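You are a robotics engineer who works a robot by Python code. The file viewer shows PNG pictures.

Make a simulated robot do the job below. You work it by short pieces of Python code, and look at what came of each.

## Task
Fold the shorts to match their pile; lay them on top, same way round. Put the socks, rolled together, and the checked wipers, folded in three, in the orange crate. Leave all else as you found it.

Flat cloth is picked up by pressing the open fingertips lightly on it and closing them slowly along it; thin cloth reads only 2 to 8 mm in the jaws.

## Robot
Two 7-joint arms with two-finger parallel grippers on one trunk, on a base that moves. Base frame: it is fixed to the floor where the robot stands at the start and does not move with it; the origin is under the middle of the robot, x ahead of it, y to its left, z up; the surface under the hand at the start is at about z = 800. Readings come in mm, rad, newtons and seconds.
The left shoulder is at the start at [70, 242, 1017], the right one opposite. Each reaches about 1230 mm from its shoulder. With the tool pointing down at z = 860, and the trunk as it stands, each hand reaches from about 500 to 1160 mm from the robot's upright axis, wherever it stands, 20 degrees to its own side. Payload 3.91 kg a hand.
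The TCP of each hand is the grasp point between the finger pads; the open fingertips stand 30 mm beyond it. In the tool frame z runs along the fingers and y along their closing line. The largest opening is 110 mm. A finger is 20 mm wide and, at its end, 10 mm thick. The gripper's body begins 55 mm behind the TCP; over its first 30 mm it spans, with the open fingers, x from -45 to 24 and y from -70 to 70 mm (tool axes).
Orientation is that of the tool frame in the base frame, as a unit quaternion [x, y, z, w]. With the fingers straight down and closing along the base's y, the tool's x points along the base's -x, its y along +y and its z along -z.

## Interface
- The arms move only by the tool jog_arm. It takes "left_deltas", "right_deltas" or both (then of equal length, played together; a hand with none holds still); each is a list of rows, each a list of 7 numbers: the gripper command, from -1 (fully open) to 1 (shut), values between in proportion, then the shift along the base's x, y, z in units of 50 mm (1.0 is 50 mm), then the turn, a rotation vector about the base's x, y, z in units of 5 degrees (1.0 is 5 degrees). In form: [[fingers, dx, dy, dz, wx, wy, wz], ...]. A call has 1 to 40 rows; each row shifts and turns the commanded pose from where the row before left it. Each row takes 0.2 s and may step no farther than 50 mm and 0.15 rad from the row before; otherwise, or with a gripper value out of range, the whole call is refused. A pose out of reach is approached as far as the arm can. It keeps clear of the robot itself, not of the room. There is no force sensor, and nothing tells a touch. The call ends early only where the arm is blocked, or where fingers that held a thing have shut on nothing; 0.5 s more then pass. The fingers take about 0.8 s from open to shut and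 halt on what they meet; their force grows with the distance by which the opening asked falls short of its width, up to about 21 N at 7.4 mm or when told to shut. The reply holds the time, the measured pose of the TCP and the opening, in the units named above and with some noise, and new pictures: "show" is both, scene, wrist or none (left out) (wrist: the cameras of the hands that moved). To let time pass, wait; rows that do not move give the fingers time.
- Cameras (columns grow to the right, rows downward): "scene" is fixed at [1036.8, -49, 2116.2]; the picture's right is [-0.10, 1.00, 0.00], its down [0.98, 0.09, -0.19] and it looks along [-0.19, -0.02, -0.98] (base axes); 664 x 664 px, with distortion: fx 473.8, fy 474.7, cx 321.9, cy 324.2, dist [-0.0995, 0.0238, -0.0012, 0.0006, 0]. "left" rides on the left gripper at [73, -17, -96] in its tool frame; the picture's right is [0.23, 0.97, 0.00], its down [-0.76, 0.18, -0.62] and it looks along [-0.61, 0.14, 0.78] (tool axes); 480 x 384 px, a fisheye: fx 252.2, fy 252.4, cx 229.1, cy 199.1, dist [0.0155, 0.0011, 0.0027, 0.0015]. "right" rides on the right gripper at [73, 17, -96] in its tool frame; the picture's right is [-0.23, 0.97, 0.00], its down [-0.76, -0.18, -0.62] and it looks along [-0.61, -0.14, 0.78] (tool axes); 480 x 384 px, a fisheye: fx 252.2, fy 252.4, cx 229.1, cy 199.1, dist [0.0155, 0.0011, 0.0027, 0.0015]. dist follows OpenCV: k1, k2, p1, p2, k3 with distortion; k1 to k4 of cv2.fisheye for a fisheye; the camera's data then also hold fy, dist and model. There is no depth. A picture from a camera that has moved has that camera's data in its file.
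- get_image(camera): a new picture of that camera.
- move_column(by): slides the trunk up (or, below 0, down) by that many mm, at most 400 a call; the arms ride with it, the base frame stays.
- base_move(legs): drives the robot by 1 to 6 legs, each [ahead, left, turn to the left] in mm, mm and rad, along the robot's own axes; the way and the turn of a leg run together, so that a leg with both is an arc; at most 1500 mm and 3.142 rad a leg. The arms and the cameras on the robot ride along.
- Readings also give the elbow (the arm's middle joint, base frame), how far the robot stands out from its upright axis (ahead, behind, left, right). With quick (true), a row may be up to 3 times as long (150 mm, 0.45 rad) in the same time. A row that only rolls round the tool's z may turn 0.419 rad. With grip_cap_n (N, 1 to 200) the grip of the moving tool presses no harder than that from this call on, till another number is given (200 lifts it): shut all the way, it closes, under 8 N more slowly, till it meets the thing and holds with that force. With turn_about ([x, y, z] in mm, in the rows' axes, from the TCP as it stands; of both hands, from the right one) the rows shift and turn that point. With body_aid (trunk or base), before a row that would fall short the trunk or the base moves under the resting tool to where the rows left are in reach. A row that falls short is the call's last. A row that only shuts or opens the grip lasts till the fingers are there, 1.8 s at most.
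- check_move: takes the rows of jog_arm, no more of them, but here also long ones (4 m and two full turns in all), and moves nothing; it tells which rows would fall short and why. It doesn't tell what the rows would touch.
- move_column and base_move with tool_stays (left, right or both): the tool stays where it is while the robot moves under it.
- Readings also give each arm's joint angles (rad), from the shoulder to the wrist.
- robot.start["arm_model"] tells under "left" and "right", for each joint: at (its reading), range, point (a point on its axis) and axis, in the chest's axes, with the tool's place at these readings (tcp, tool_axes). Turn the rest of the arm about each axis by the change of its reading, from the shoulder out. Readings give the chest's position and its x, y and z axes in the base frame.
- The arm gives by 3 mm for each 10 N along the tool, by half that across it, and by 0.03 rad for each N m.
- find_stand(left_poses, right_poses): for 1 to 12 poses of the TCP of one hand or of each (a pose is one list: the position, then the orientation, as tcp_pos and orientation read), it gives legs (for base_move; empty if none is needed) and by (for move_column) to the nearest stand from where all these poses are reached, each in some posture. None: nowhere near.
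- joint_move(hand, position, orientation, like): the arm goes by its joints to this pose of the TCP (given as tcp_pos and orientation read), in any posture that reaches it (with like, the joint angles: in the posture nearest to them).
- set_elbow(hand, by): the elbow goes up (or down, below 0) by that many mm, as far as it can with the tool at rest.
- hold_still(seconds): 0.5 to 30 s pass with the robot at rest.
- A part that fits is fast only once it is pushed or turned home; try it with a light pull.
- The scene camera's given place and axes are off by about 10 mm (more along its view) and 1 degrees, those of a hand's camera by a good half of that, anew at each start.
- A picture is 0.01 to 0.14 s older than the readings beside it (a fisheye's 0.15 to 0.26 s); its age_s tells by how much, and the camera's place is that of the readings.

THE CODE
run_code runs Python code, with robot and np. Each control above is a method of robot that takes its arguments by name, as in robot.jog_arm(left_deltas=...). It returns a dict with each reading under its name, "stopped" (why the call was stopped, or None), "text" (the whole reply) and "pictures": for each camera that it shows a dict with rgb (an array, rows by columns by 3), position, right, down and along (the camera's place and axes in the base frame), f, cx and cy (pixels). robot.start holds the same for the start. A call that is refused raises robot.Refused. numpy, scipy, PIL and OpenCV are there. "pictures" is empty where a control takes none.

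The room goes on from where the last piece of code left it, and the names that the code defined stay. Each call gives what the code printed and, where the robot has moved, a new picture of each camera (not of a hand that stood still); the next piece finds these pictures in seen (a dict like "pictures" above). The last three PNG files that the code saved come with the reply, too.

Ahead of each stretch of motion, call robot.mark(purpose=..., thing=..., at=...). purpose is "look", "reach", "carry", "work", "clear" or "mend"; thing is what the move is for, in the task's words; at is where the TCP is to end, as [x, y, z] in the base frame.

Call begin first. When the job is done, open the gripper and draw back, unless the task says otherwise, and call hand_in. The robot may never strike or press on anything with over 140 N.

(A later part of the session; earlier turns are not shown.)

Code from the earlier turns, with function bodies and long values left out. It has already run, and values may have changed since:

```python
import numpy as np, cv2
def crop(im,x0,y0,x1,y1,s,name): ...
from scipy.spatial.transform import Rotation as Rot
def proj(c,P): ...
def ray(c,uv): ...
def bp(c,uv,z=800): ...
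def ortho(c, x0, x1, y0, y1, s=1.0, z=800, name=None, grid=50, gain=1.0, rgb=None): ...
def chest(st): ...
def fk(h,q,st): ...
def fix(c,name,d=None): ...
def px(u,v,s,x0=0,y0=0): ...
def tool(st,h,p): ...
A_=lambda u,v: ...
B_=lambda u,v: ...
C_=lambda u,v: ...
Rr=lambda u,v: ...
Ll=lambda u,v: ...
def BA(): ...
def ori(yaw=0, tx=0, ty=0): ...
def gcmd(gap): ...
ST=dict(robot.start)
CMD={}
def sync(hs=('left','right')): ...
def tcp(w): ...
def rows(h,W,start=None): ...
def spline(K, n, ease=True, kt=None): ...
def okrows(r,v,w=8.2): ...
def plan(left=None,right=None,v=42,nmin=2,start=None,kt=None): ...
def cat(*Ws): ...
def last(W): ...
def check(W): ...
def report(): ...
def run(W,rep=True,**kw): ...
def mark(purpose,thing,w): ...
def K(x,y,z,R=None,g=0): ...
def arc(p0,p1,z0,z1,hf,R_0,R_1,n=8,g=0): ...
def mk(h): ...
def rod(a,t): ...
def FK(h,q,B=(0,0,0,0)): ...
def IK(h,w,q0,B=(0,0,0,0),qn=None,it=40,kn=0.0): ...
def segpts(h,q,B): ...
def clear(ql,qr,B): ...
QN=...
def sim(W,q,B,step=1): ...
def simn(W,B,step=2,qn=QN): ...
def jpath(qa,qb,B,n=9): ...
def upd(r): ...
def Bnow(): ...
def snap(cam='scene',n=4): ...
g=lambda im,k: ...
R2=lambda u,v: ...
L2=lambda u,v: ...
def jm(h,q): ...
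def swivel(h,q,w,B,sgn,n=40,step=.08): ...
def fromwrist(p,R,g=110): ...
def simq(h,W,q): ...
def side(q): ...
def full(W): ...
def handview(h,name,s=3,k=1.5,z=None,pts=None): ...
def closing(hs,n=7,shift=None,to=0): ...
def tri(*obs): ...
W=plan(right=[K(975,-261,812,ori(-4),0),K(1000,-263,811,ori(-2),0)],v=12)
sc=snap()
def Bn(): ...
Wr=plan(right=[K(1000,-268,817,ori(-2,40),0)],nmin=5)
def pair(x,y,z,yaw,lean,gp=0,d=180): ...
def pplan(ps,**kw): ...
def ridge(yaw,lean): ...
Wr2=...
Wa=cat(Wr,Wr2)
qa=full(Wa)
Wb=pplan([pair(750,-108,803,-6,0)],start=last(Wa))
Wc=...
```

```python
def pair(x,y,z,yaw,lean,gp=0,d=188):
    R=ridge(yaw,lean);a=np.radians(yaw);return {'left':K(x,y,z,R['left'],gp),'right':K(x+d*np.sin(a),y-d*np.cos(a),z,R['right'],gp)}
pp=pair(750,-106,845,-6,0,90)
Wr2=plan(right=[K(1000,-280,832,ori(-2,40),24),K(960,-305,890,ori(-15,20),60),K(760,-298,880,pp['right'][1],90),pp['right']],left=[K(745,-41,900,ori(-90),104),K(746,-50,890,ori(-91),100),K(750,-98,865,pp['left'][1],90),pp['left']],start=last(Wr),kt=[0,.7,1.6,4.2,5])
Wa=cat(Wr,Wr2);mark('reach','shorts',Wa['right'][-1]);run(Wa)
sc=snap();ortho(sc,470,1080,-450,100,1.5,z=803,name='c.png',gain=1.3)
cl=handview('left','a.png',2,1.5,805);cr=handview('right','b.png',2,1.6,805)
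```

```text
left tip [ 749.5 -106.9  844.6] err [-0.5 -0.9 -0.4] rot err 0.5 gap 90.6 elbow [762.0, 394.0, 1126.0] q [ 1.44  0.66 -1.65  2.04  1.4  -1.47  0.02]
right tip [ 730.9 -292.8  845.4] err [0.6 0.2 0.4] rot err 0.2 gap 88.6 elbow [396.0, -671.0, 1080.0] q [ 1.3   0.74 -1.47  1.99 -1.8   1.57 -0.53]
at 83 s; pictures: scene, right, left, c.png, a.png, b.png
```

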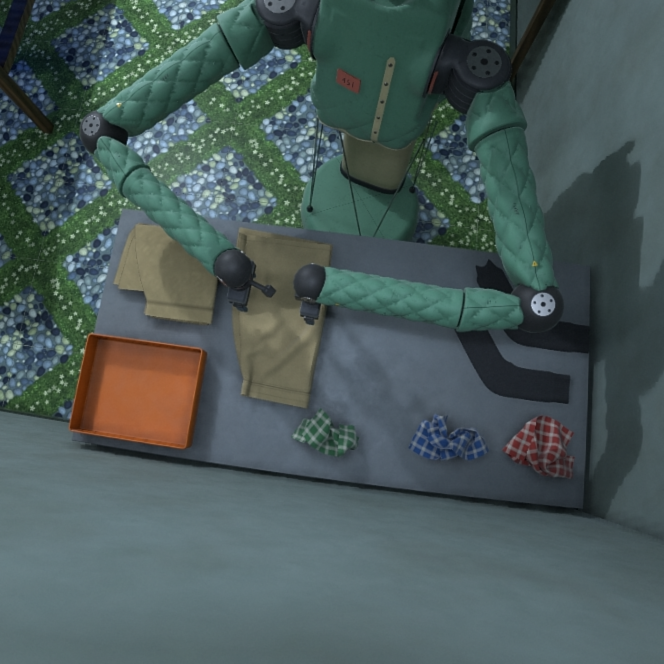

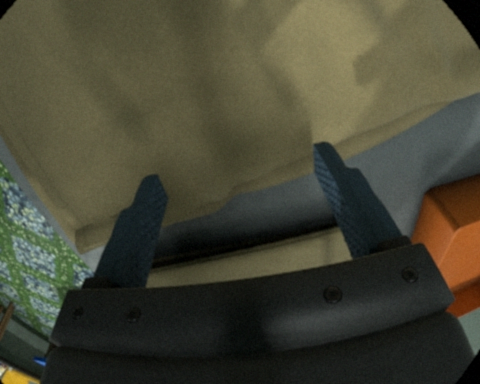

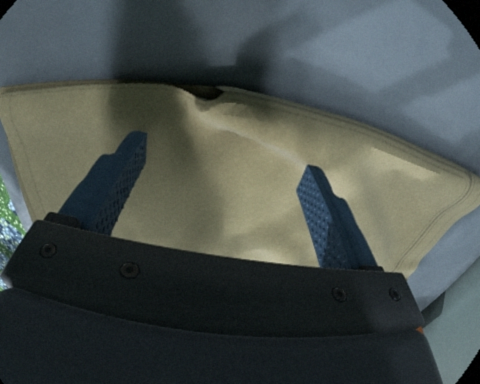

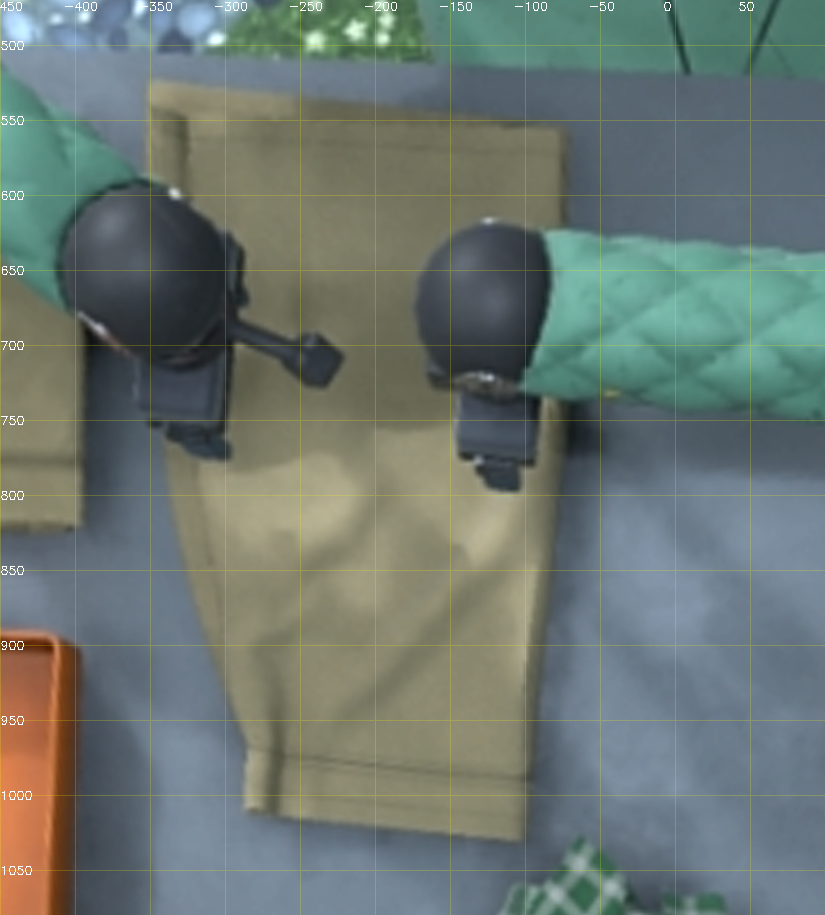

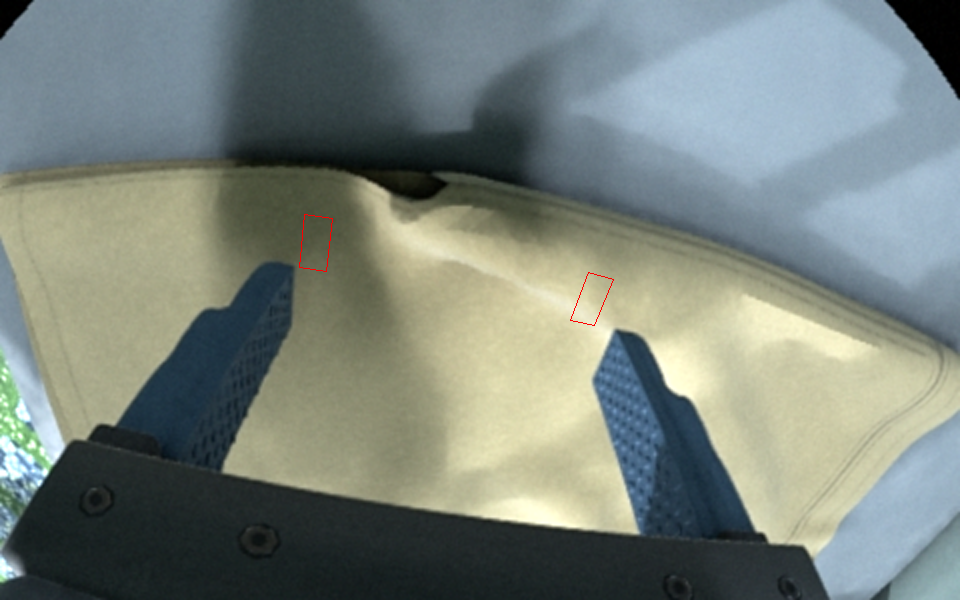

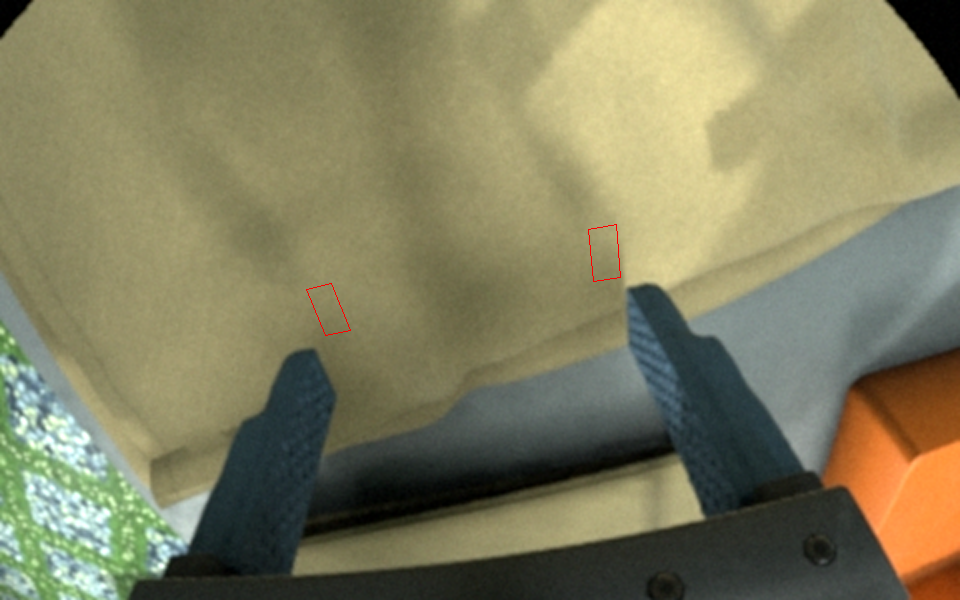

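```python
sync()
for h in CMD: CMD[h]=(CMD[h][0],CMD[h][1],90)
W=pplan([pair(752,-106,802.5,-6,0,90)],v=20,nmin=4);mark('reach','shorts',W['left'][-1]);run(W)
run(closing(['left','right'],11))
sc=snap();ortho(sc,470,1080,-450,100,1.5,z=803,name='c.png',gain=1.3)
cl=handview('left','a.png',2,1.5);cr=handview('right','b.png',2,1.6)
```

```text
left tip [ 751.7 -106.2  804.8] err [-0.3 -0.2  2.3] rot err 0.2 gap 89.3 elbow [760.0, 392.0, 1105.0] q [ 1.39  0.66 -1.68  2.01  1.34 -1.44  0.  ]
right tip [ 732.3 -293.1  804.3] err [-0.  -0.1  1.8] rot err 0.2 gap 88.6 elbow [394.0, -667.0, 1060.0] q [ 1.26  0.73 -1.5   1.96 -1.85  1.53 -0.54]
left tip [ 751.7 -107.2  806. ] err [-0.3 -1.2  3.5] rot err 0.4 gap 10.9 elbow [760.0, 391.0, 1104.0] q [ 1.39  0.66 -1.67  2.01  1.34 -1.44  0.  ]
right tip [ 732.2 -293.1  804.8] err [-0.1 -0.1  2.3] rot err 0.6 gap 8.6 elbow [393.0, -667.0, 1060.0] q [ 1.25  0.73 -1.5   1.96 -1.85  1.52 -0.55]
at 90 s; pictures: scene, right, left, c.png, a.png, b.png
```

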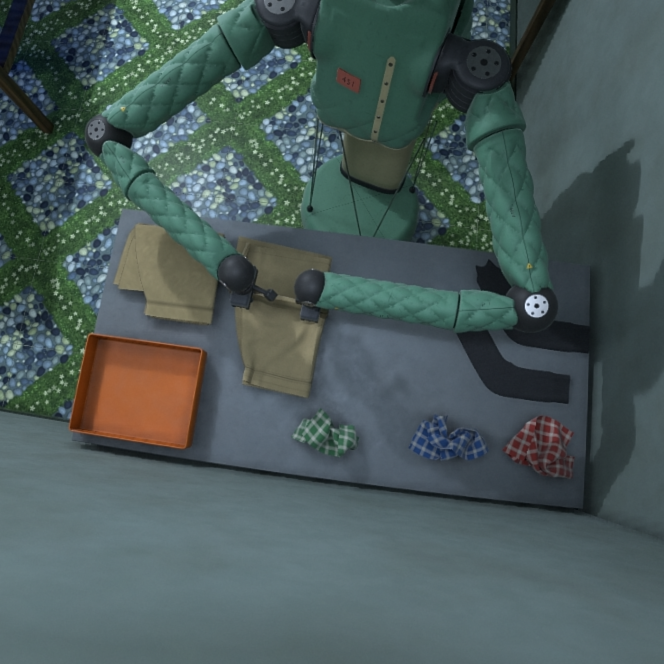

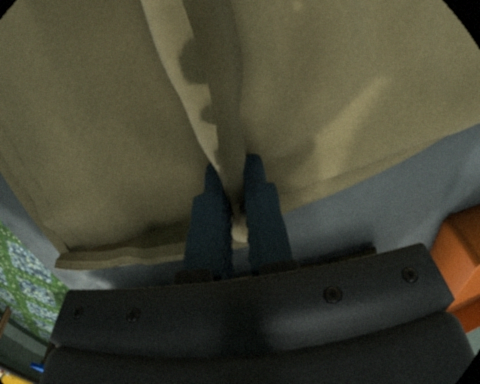

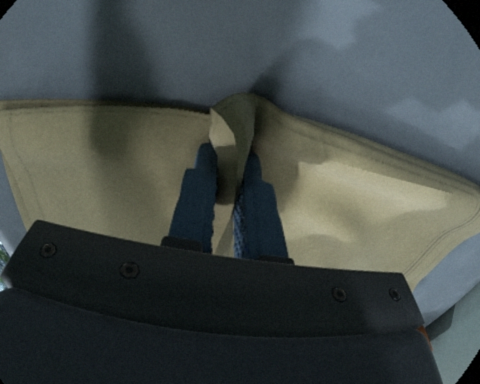

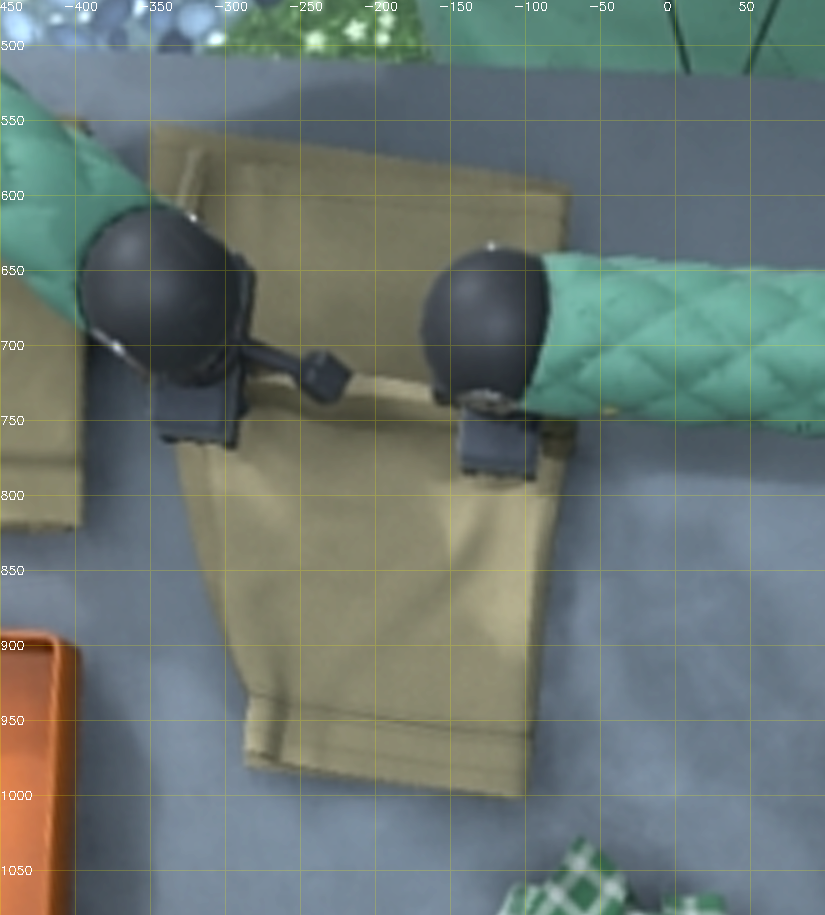

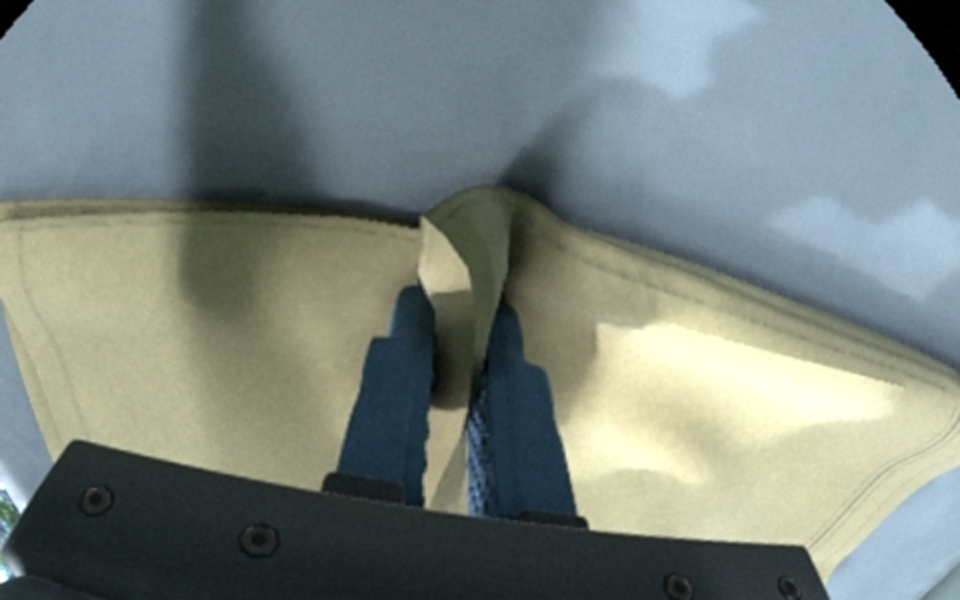

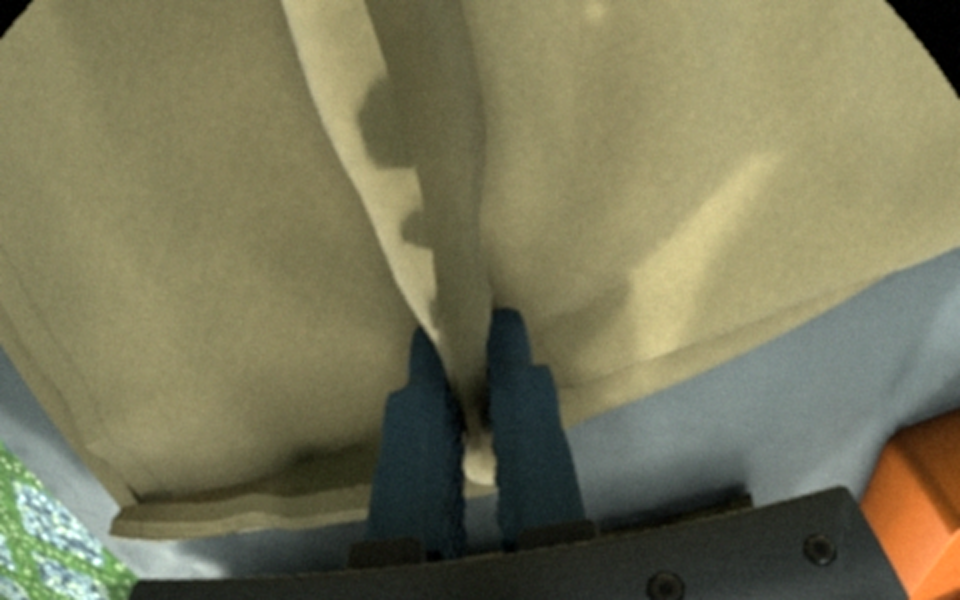

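```python
W=pplan([pair(757,-106,900,-6,0),pair(790,-130,1060,-5,0),pair(830,-280,1088,-3,0),pair(842,-421,1082,-2,0)],v=35)
full(W);mark('carry','shorts',W['left'][-1]);run(W)
sc=snap();ortho(sc,470,1080,-780,-200,1.5,z=820,name='c.png',gain=1.3)
cl=handview('left','a.png',2,1.5);cr=handview('right','b.png',2,1.6)
```

```text
rows 22 err 0 clear 44 ymax 456 elbow zmin 1057 margin 0.19 | every row is in reach
left tip [ 842.1 -421.1 1082.3] err [ 0.1 -0.1  0.3] rot err 0.4 gap 9.0 elbow [763.0, 82.0, 1257.0] q [ 1.69  0.08 -1.5   1.28  1.65 -1.67 -0.09]
right tip [ 835.8 -609.5 1081.4] err [ 0.3 -0.6 -0.6] rot err 0.4 gap 8.0 elbow [349.0, -711.0, 1194.0] q [ 1.56  0.87 -1.31  1.48 -1.62  1.8  -1.23]
at 97 s; pictures: scene, right, left, c.png, a.png, b.png
```

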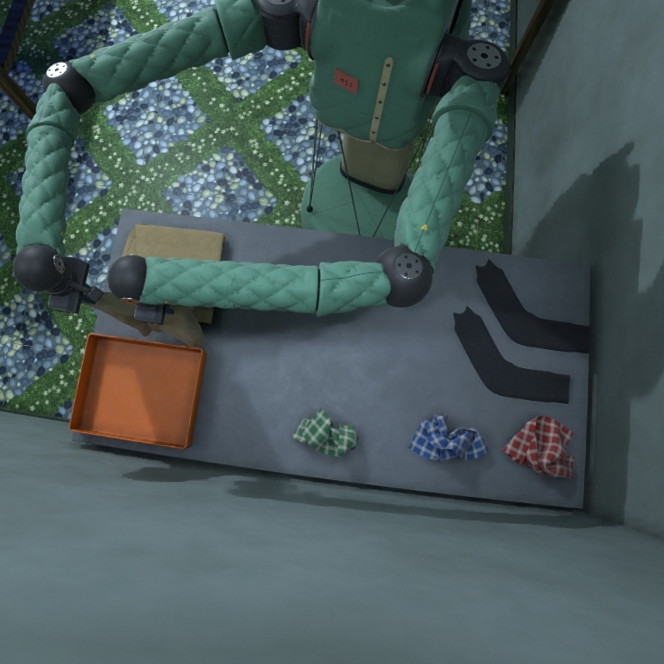

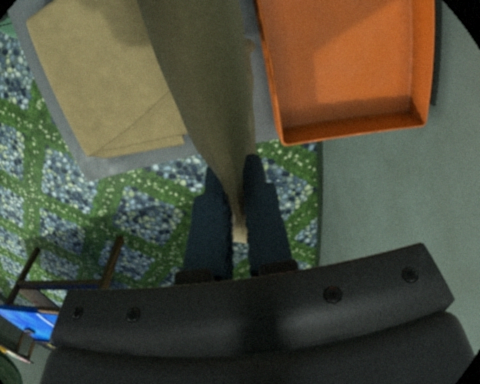

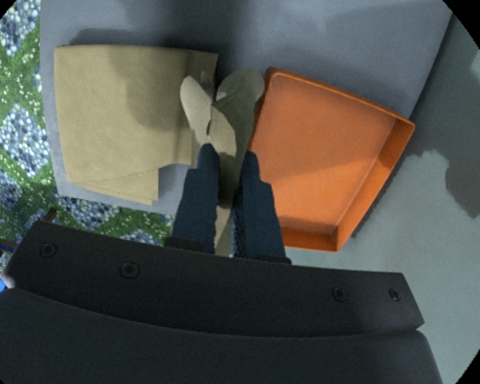

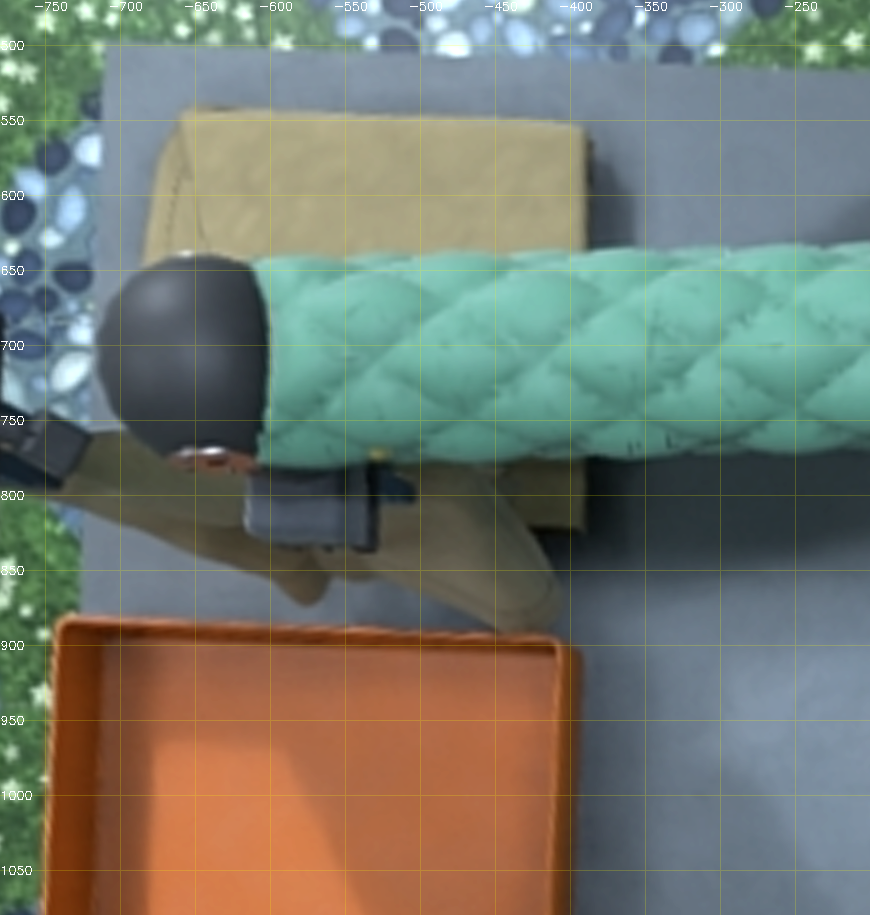

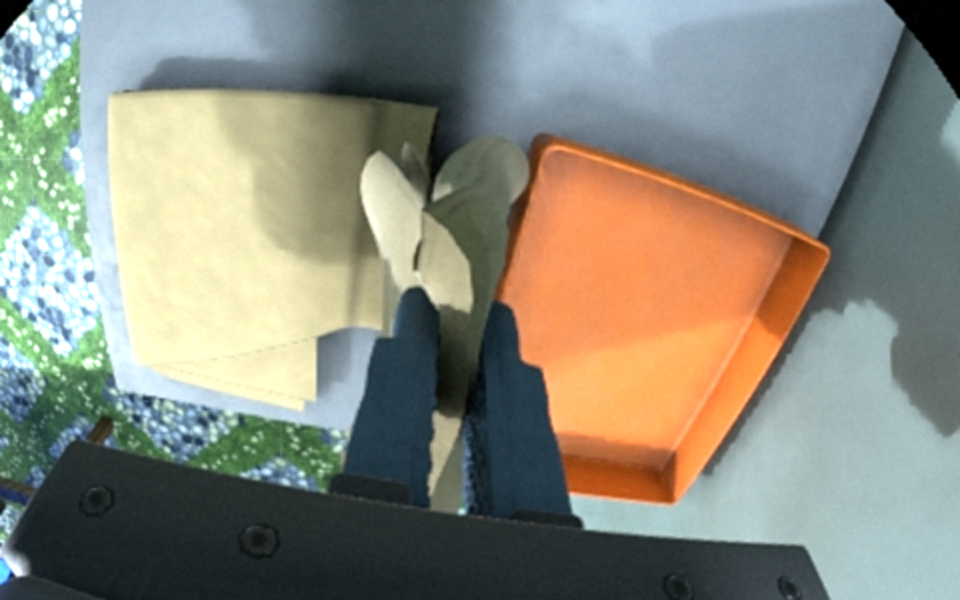

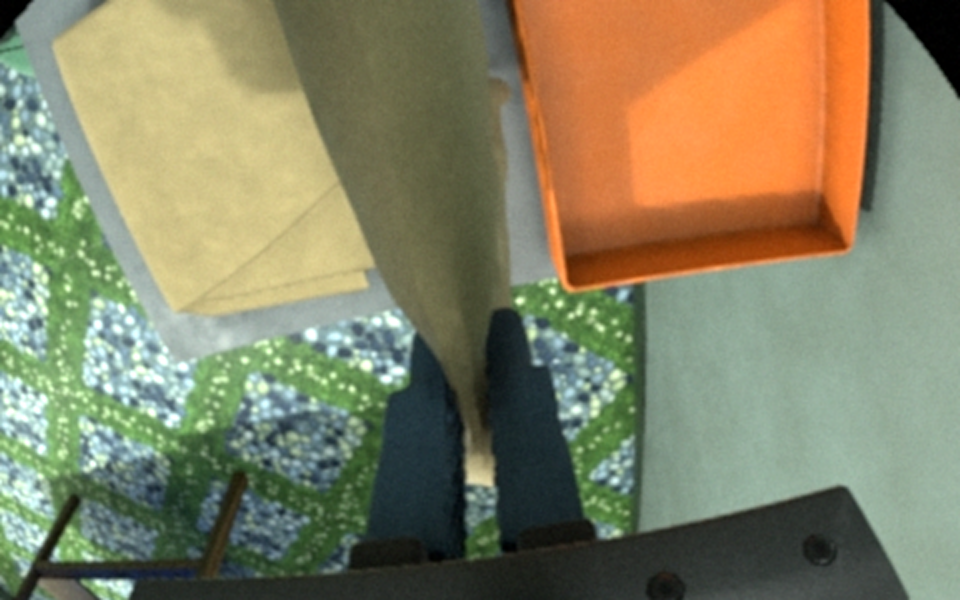

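```python
W=pplan([pair(822,-421,1060,-2,2),pair(745,-421,992,-2,14),pair(660,-420,912,-2,32),pair(588,-419,838,-2,48)],v=24)
full(W);mark('carry','shorts',W['left'][-1]);run(W)
sc=snap();ortho(sc,470,950,-780,-300,2,z=828,name='c.png',gain=1.3)
cl=handview('left','a.png',2,1.5);cr=handview('right','b.png',2,1.6)
```

```text
rows 19 err 0 clear 44 ymax 293 elbow zmin 1146 margin 0.19 | every row is in reach
left tip [ 586.1 -419.5  841.7] err [-1.9 -0.5  3.7] rot err 0.6 gap 9.0 elbow [705.0, -56.0, 1205.0] q [ 1.62 -0.2  -2.    1.83  0.9  -1.74  0.82]
right tip [ 580.4 -606.1  840.5] err [-1.   0.8  2.5] rot err 0.7 gap 8.3 elbow [-26.0, -754.0, 1176.0] q [ 0.98  1.57 -1.44  2.24 -2.59  0.53 -0.61]
at 101 s; pictures: scene, right, left, c.png, a.png, b.png
```

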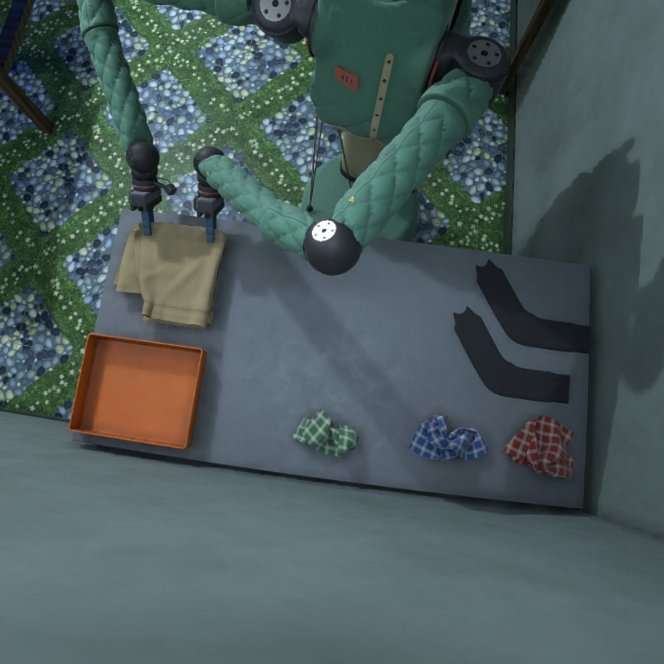

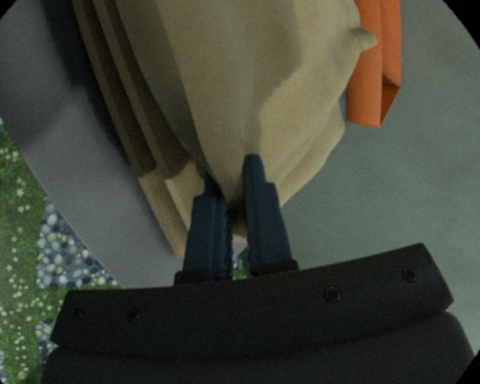

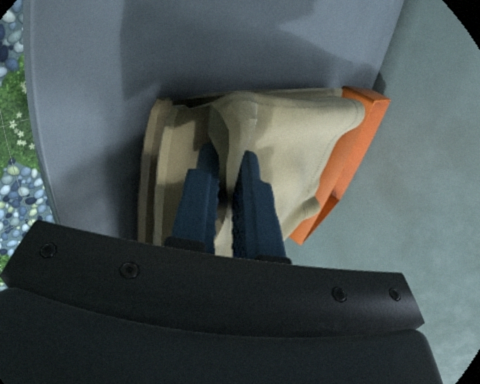

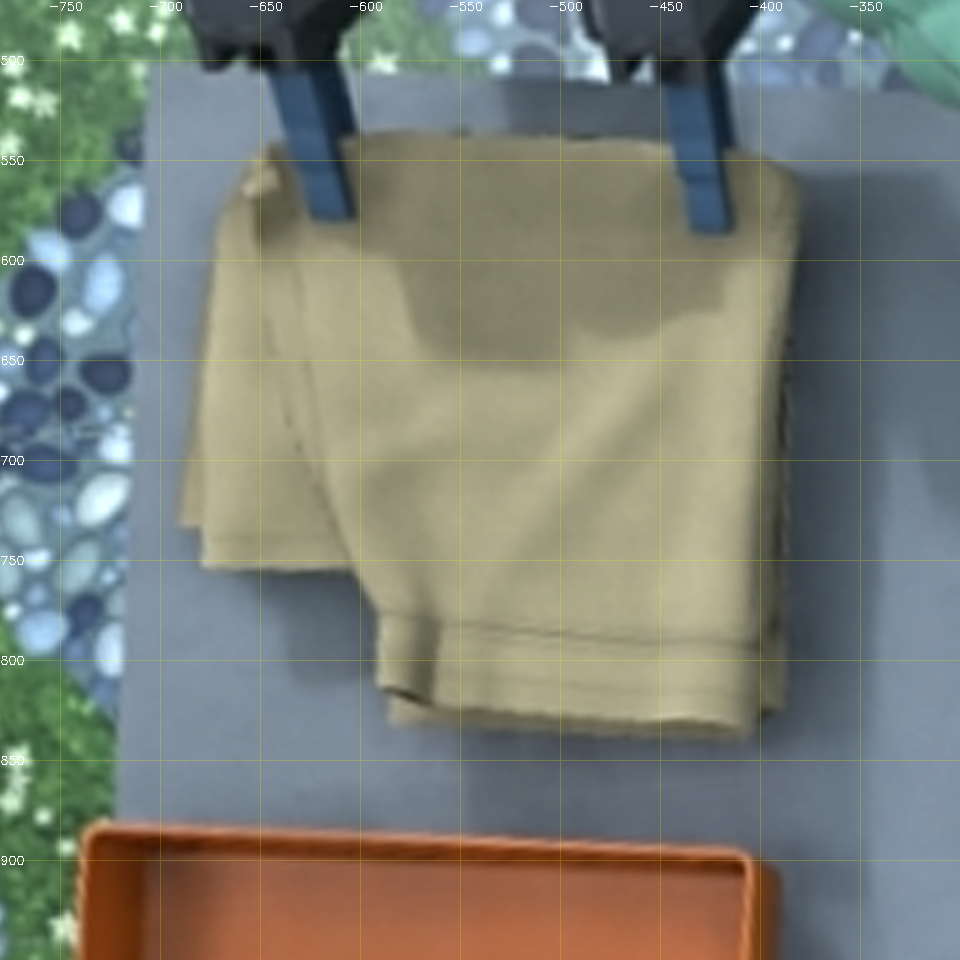

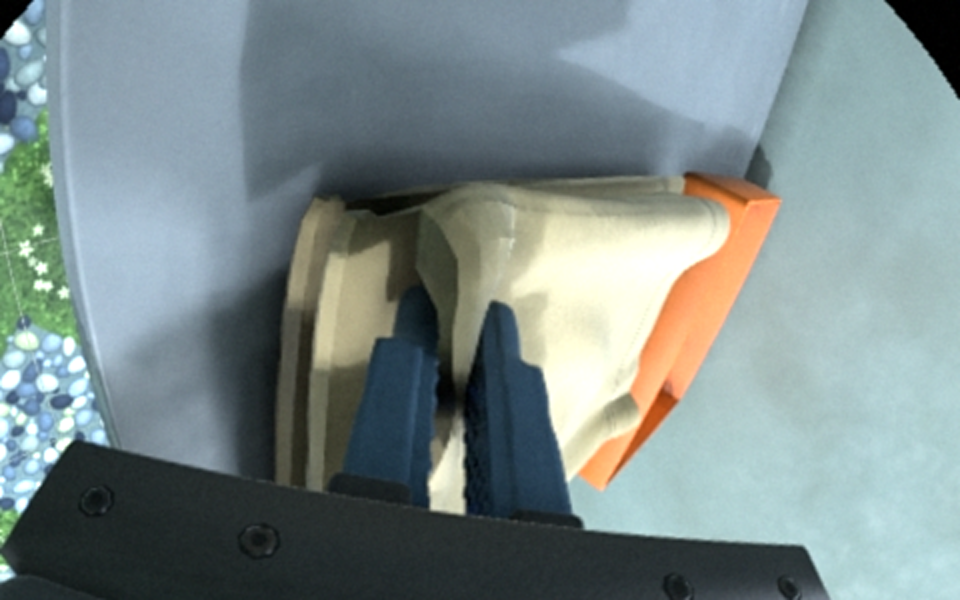

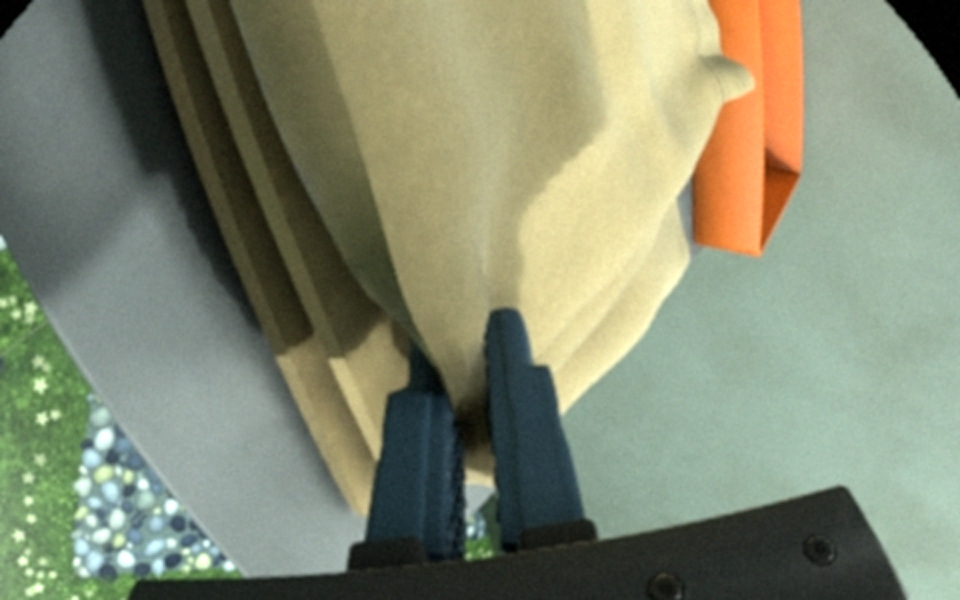

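```python
W1=pplan([pair(585,-419,851,-2,48,32)],nmin=3)
W2=pplan([pair(545,-419,872,-2,45,32),pair(520,-410,925,-2,35,40)],start=last(W1),v=25)
W=cat(W1,W2);full(W);mark('clear','shorts',W['left'][-1]);run(W)
sc=snap();ortho(sc,470,950,-780,-300,2,z=828,name='c.png',gain=1.3)
cl=handview('left','a.png',2,1.5);cr=handview('right','b.png',2,1.6)
```

```text
rows 10 err 0 clear 44 ymax 293 elbow zmin 1179 margin 0.14 | every row is in reach
left tip [ 519.4 -410.1  925.5] err [-0.6 -0.1  0.5] rot err 0.4 gap 40.3 elbow [716.0, -35.0, 1222.0] q [ 1.65 -0.16 -1.77  1.94  1.12 -1.78  0.78]
right tip [ 512.6 -597.9  924.7] err [-0.8  0.  -0.3] rot err 0.3 gap 40.3 elbow [-85.0, -735.0, 1218.0] q [ 1.05  1.71 -1.28  2.38 -2.02  0.82 -0.99]
at 104 s; pictures: scene, right, left, c.png, a.png, b.png
```

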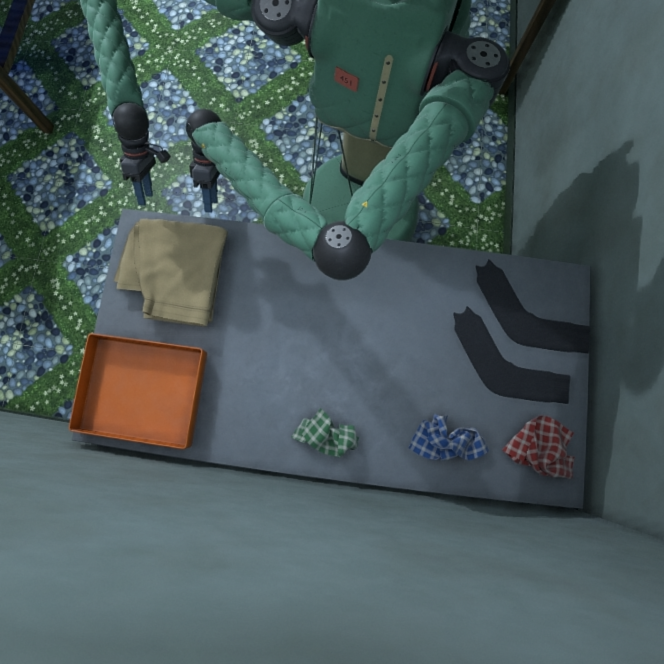

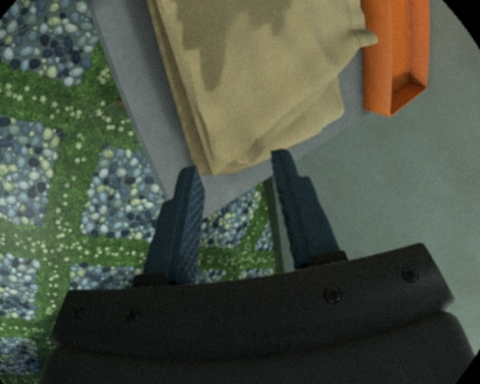

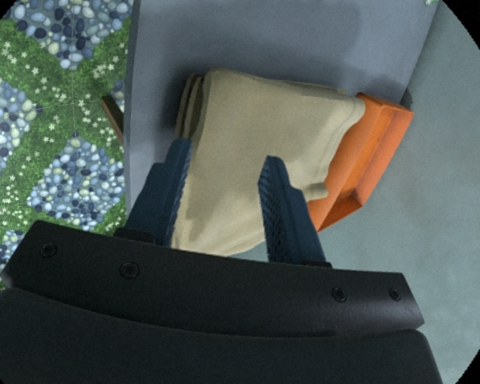

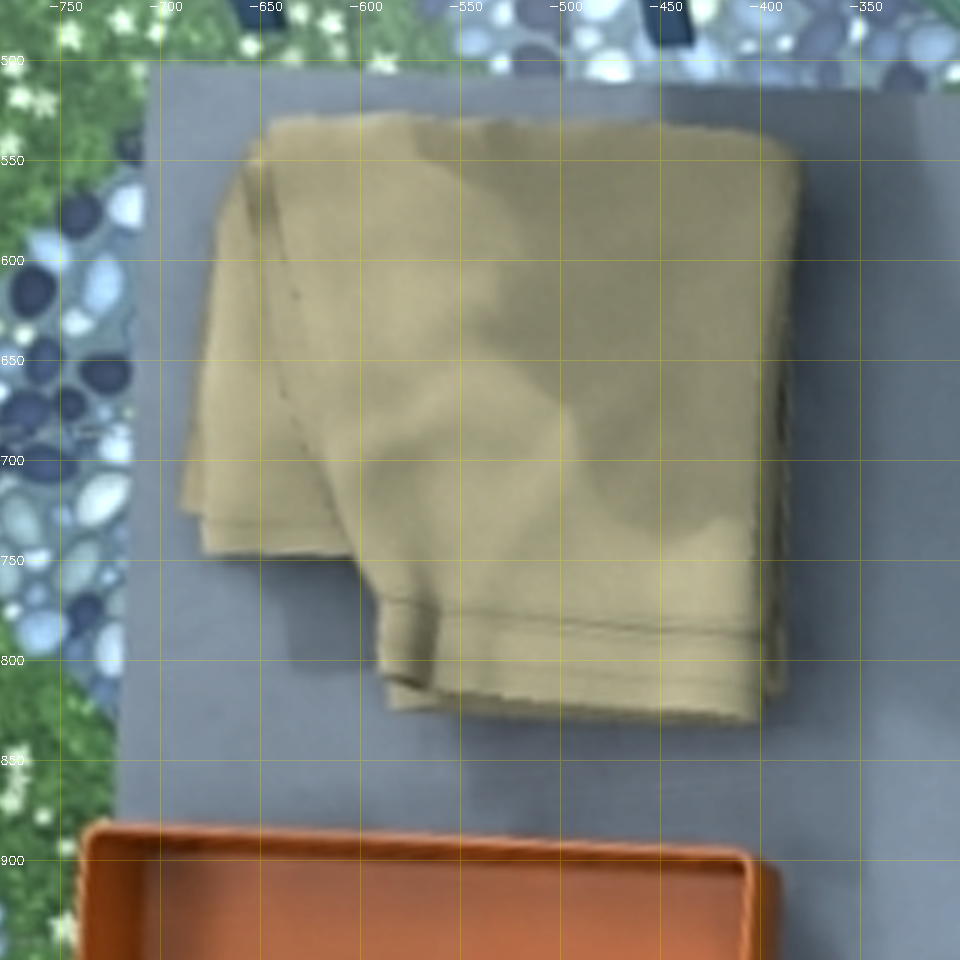

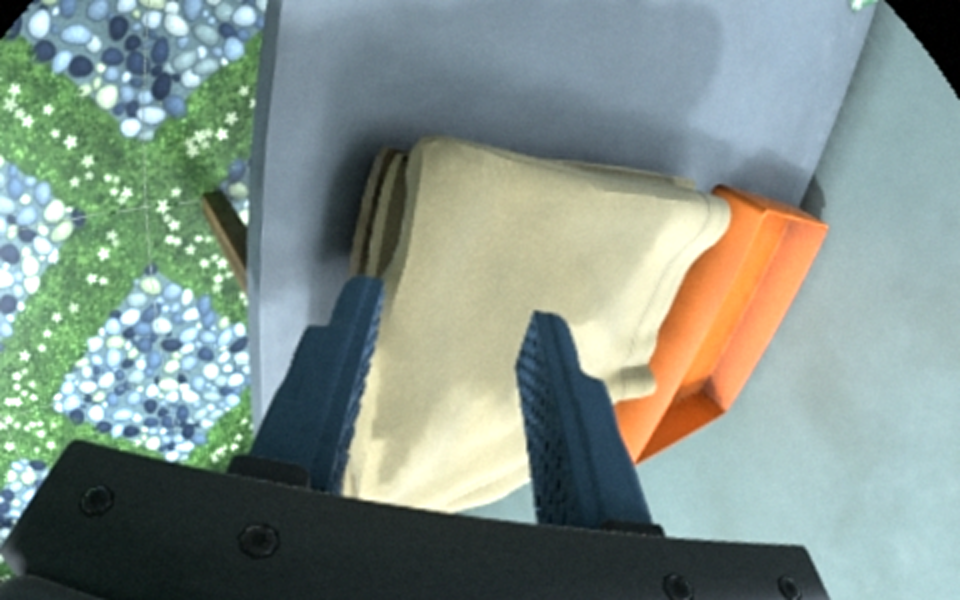

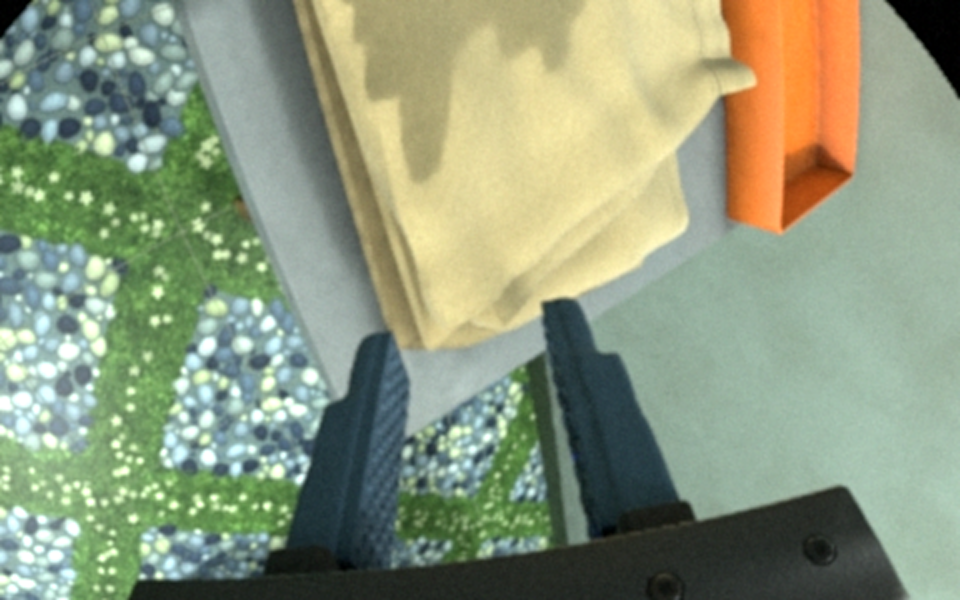

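```python
ortho(sc,520,1000,260,730,2,z=802,name='a.png',gain=1.6)
print('wall',bp(sc,[[513,200],[516,50]],0))
def side_ori(az,roll,pitch=0):
    # tool z horizontal toward azimuth az (pitched down by pitch); roll 0: closing horizontal, camera (tool x) up
    z=np.array([np.cos(np.radians(az))*np.cos(np.radians(pitch)),np.sin(np.radians(az))*np.cos(np.radians(pitch)),-np.sin(np.radians(pitch))])
    x=np.array([0,0,1.])-z*z[2];x/=np.linalg.norm(x)
    return Rot.from_matrix(np.c_[x,np.cross(z,x),z])*Rot.from_euler('z',roll,degrees=True)
def post(h,w,Bt,qn=None):
    qn=QN[h].copy() if qn is None else qn
    q,e=IK(h,w,qn,Bt,qn,80,.2);p=FK(h,q,Bt)[2];return q,round(e),p[3].round(),p[5].round()
for Bt in[(110,-80,.6,170),(110,-40,.75,170),(130,0,.9,170)]:
    print(Bt)
    for h,w in(('left',K(917,572,801,ori(2))),('left',K(768,616,805,ori(2))),('left',K(613,401,803,ori(-57))),('right',K(750,332,801,ori(-57))),('right',K(615,403,801,ori(-57))),
      ('right',K(640,420,930,side_ori(123,0))),('right',K(640,420,930,side_ori(123,180))),('right',K(680,420,930,side_ori(160,0))),('left',K(680,420,930,side_ori(-20,0)))):
        qn=QN[h].copy();qn[6]=0 if h=='right' else .5
        print('  ',h,w[0],*post(h,w,Bt,qn))
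```

```text
wall [[ -56.86  782.44    0.  ]
 [-945.72  813.22    0.  ]]
(110, -80, 0.6, 170)
   left [917. 572. 801.] [ 1.44  0.24 -1.64  0.84  1.53 -1.4   0.04] 0 [ 425.  539. 1106.] [ 917.  572. 1021.]
   left [768. 616. 805.] [ 1.44  0.58 -1.64  1.31  1.49 -1.39  0.18] 0 [ 277.  648. 1116.] [ 768.  616. 1025.]
   left [613. 401. 803.] [ 1.45  0.72 -1.74  1.96  1.38 -1.38 -0.32] 0 [ 208.  677. 1125.] [ 613.  401. 1023.]
   right [750. 332. 801.] [ 1.44  0.51 -1.69  1.72 -1.73  1.4  -0.31] 0 [ 844. -152. 1110.] [ 750.  332. 1021.]
   right [615. 403. 801.] [ 1.43  0.31 -1.7   1.75 -1.75  1.43 -0.08] 0 [ 815.  -49. 1100.] [ 615.  403. 1021.]
   right [640. 420. 930.] [ 0.6   0.44 -0.75  1.82 -1.22  0.77 -1.05] 0 [ 677. -236.  784.] [760. 235. 930.]
   right [640. 420. 930.] [ 1.13  0.66 -1.48  1.82 -0.16  0.4   1.32] 0 [ 819. -258.  992.] [760. 235. 930.]
   right [680. 420. 930.] [ 0.82  0.3  -0.79  1.36 -0.84  1.52 -1.34] 0 [ 718. -119.  844.] [887. 345. 930.]
   left [680. 420. 930.] [ 0.74  0.96 -1.08  2.06  2.7   0.03  1.51] 0 [ -2. 650. 947.] [473. 495. 930.]
(110, -40, 0.75, 170)
   left [917. 572. 801.] [ 1.43 -0.02 -1.65  0.7   1.53 -1.41  0.01] 0 [ 426.  523. 1103.] [ 917.  572. 1021.]
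   left [768. 616. 805.] [ 1.44  0.35 -1.65  1.25  1.49 -1.4   0.19] 0 [ 276.  655. 1110.] [ 768.  616. 1025.]
   left [613. 401. 803.] [ 1.46  0.48 -1.74  1.9   1.39 -1.39 -0.3 ] 0 [ 214.  688. 1118.] [ 613.  401. 1023.]
   right [750. 332. 801.] [ 1.43  0.78 -1.69  1.9  -1.75  1.39 -0.25] 0 [ 872. -144. 1118.] [ 750.  332. 1021.]
   right [615. 403. 801.] [ 1.41  0.56 -1.7   1.93 -1.78  1.42  0.  ] 0 [ 853.  -30. 1102.] [ 615.  403. 1021.]
   right [640. 420. 930.] [ 0.42  0.61 -0.55  1.97 -1.2   0.75 -1.04] 0 [ 688. -237.  782.] [760. 235. 930.]
   right [640. 420. 930.] [ 1.05  0.92 -1.42  1.97 -0.05  0.37  1.2 ] 0 [ 839. -252. 1010.] [760. 235. 930.]
   right [680. 420. 930.] [ 0.7   0.53 -0.68  1.56 -0.79  1.46 -1.33] 0 [ 745. -126.  834.] [887. 345. 930.]
   left [680. 420. 930.] [ 0.93  0.77 -1.31  2.03  2.72  0.09  1.49] 0 [  7. 678. 944.] [473. 495. 930.]
(130, 0, 0.9, 170)
   left [917. 572. 801.] [ 1.43 -0.2  -1.67  0.67  1.53 -1.41  0.02] 0 [ 425.  526. 1101.] [ 917.  572. 1021.]
   left [768. 616. 805.] [ 1.44  0.17 -1.67  1.24  1.48 -1.41  0.21] 0 [ 277.  667. 1107.] [ 768.  616. 1025.]
   left [613. 401. 803.] [ 1.46  0.29 -1.75  1.89  1.39 -1.4  -0.27] 0 [ 221.  699. 1113.] [ 613.  401. 1023.]
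   right [750. 332. 801.] [ 1.41  1.04 -1.71  2.08 -1.79  1.37 -0.17] 0 [ 908. -130. 1130.] [ 750.  332. 1021.]
   right [615. 403. 801.] [ 1.4   0.79 -1.7   2.12 -1.82  1.42  0.11] 0 [ 899.   -0. 1106.] [ 615.  403. 1021.]
   right [640. 420. 930.] [ 0.09  0.57 -0.15  2.14 -1.34  0.89 -0.95] 0 [ 641. -209.  732.] [760. 235. 930.]
   right [640. 420. 930.] [ 0.91  1.18 -1.34  2.14  0.18  0.34  0.94] 0 [ 870. -239. 1043.] [760. 235. 930.]
   right [680. 420. 930.] [ 0.49  0.74 -0.5   1.76 -0.75  1.39 -1.32] 0 [ 779. -135.  834.] [887. 345. 930.]
   left [680. 420. 930.] [ 1.01  0.61 -1.44  2.03  2.75  0.13  1.46] 0 [ 15. 697. 941.] [473. 495. 930.]
at 104 s; pictures: a.png
```

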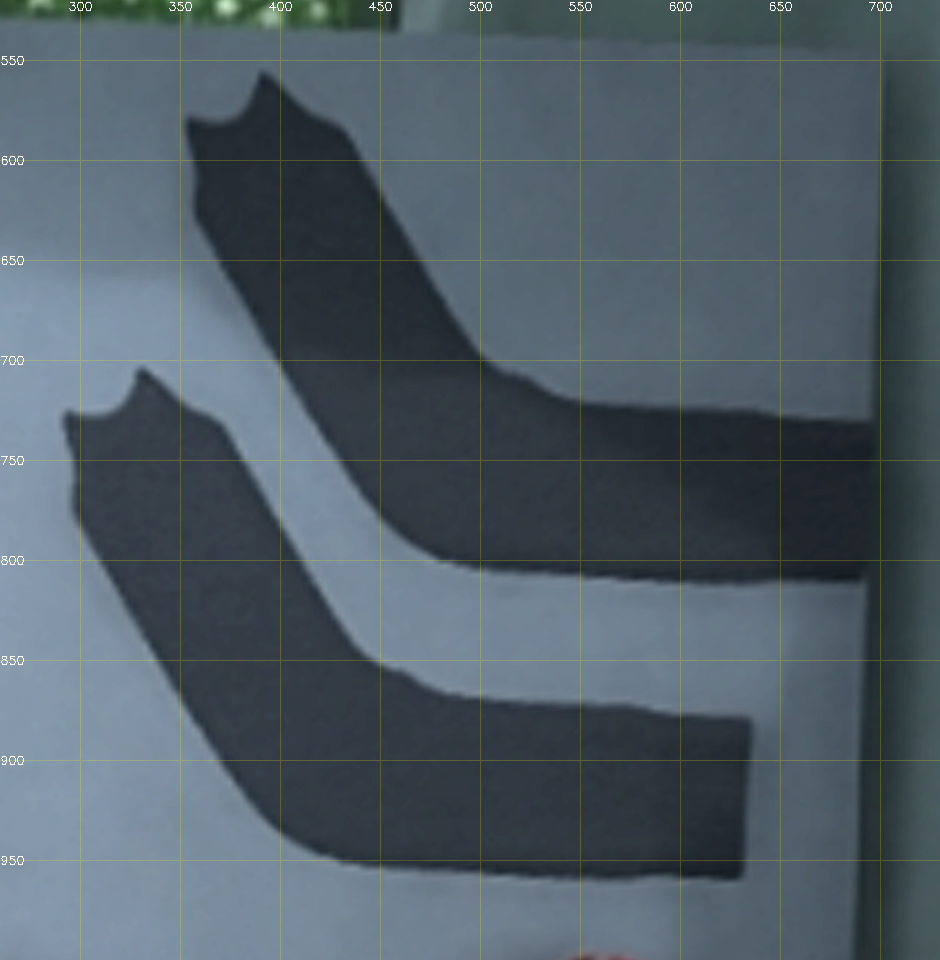

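```python
def goto(x,y,a,**kw):
    x0,y0,a0=ST['robot x, y, heading'];th=a-a0;d=rod([0,0,1],-a0-th/2)@[x-x0,y-y0,0];d*=(th/2)/np.sin(th/2) if abs(th)>1e-4 else 1
    upd(robot.base_move(legs=[[float(d[0]),float(d[1]),float(th)]],**kw))
robot.mark(purpose='reach',thing='socks',at=[750,332,860])
goto(140,-120,.6)
W=plan(left=[K(850,400,900,ori(-10),40),K(917,565,845,ori(2),40)],right=[K(760,230,900,ori(-55),40),K(750,332,845,ori(-57),40)])
print(full(W))
```

```text
None [137.8, -114.4, 0.612] [150.3, -115.2, 1188.1] [-634.0, 306.0] 106.5
left tip [734.6 -55.2 926. ] err [0. 0. 0.] rot err 0.0 gap 40.3 elbow [558.0, 330.0, 1222.0] q [ 1.65 -0.16 -1.77  1.94  1.12 -1.78  0.78]
right tip [ 878.5 -175.6  925.2] err [0. 0. 0.] rot err 0.0 gap 40.3 elbow [622.0, -732.0, 1218.0] q [ 1.05  1.71 -1.28  2.38 -2.03  0.82 -0.99]
rows 19 err 0 clear 19 ymax 650 elbow zmin 1017 margin 0.11 | every row is in reach
{'left': array([ 1.46,  0.3 , -1.59,  0.93,  1.51, -1.46,  0.05]), 'right': array([ 1.22,  0.44, -1.34,  1.73, -1.88,  1.69, -0.31])}
at 106 s; pictures: scene, right, left
```

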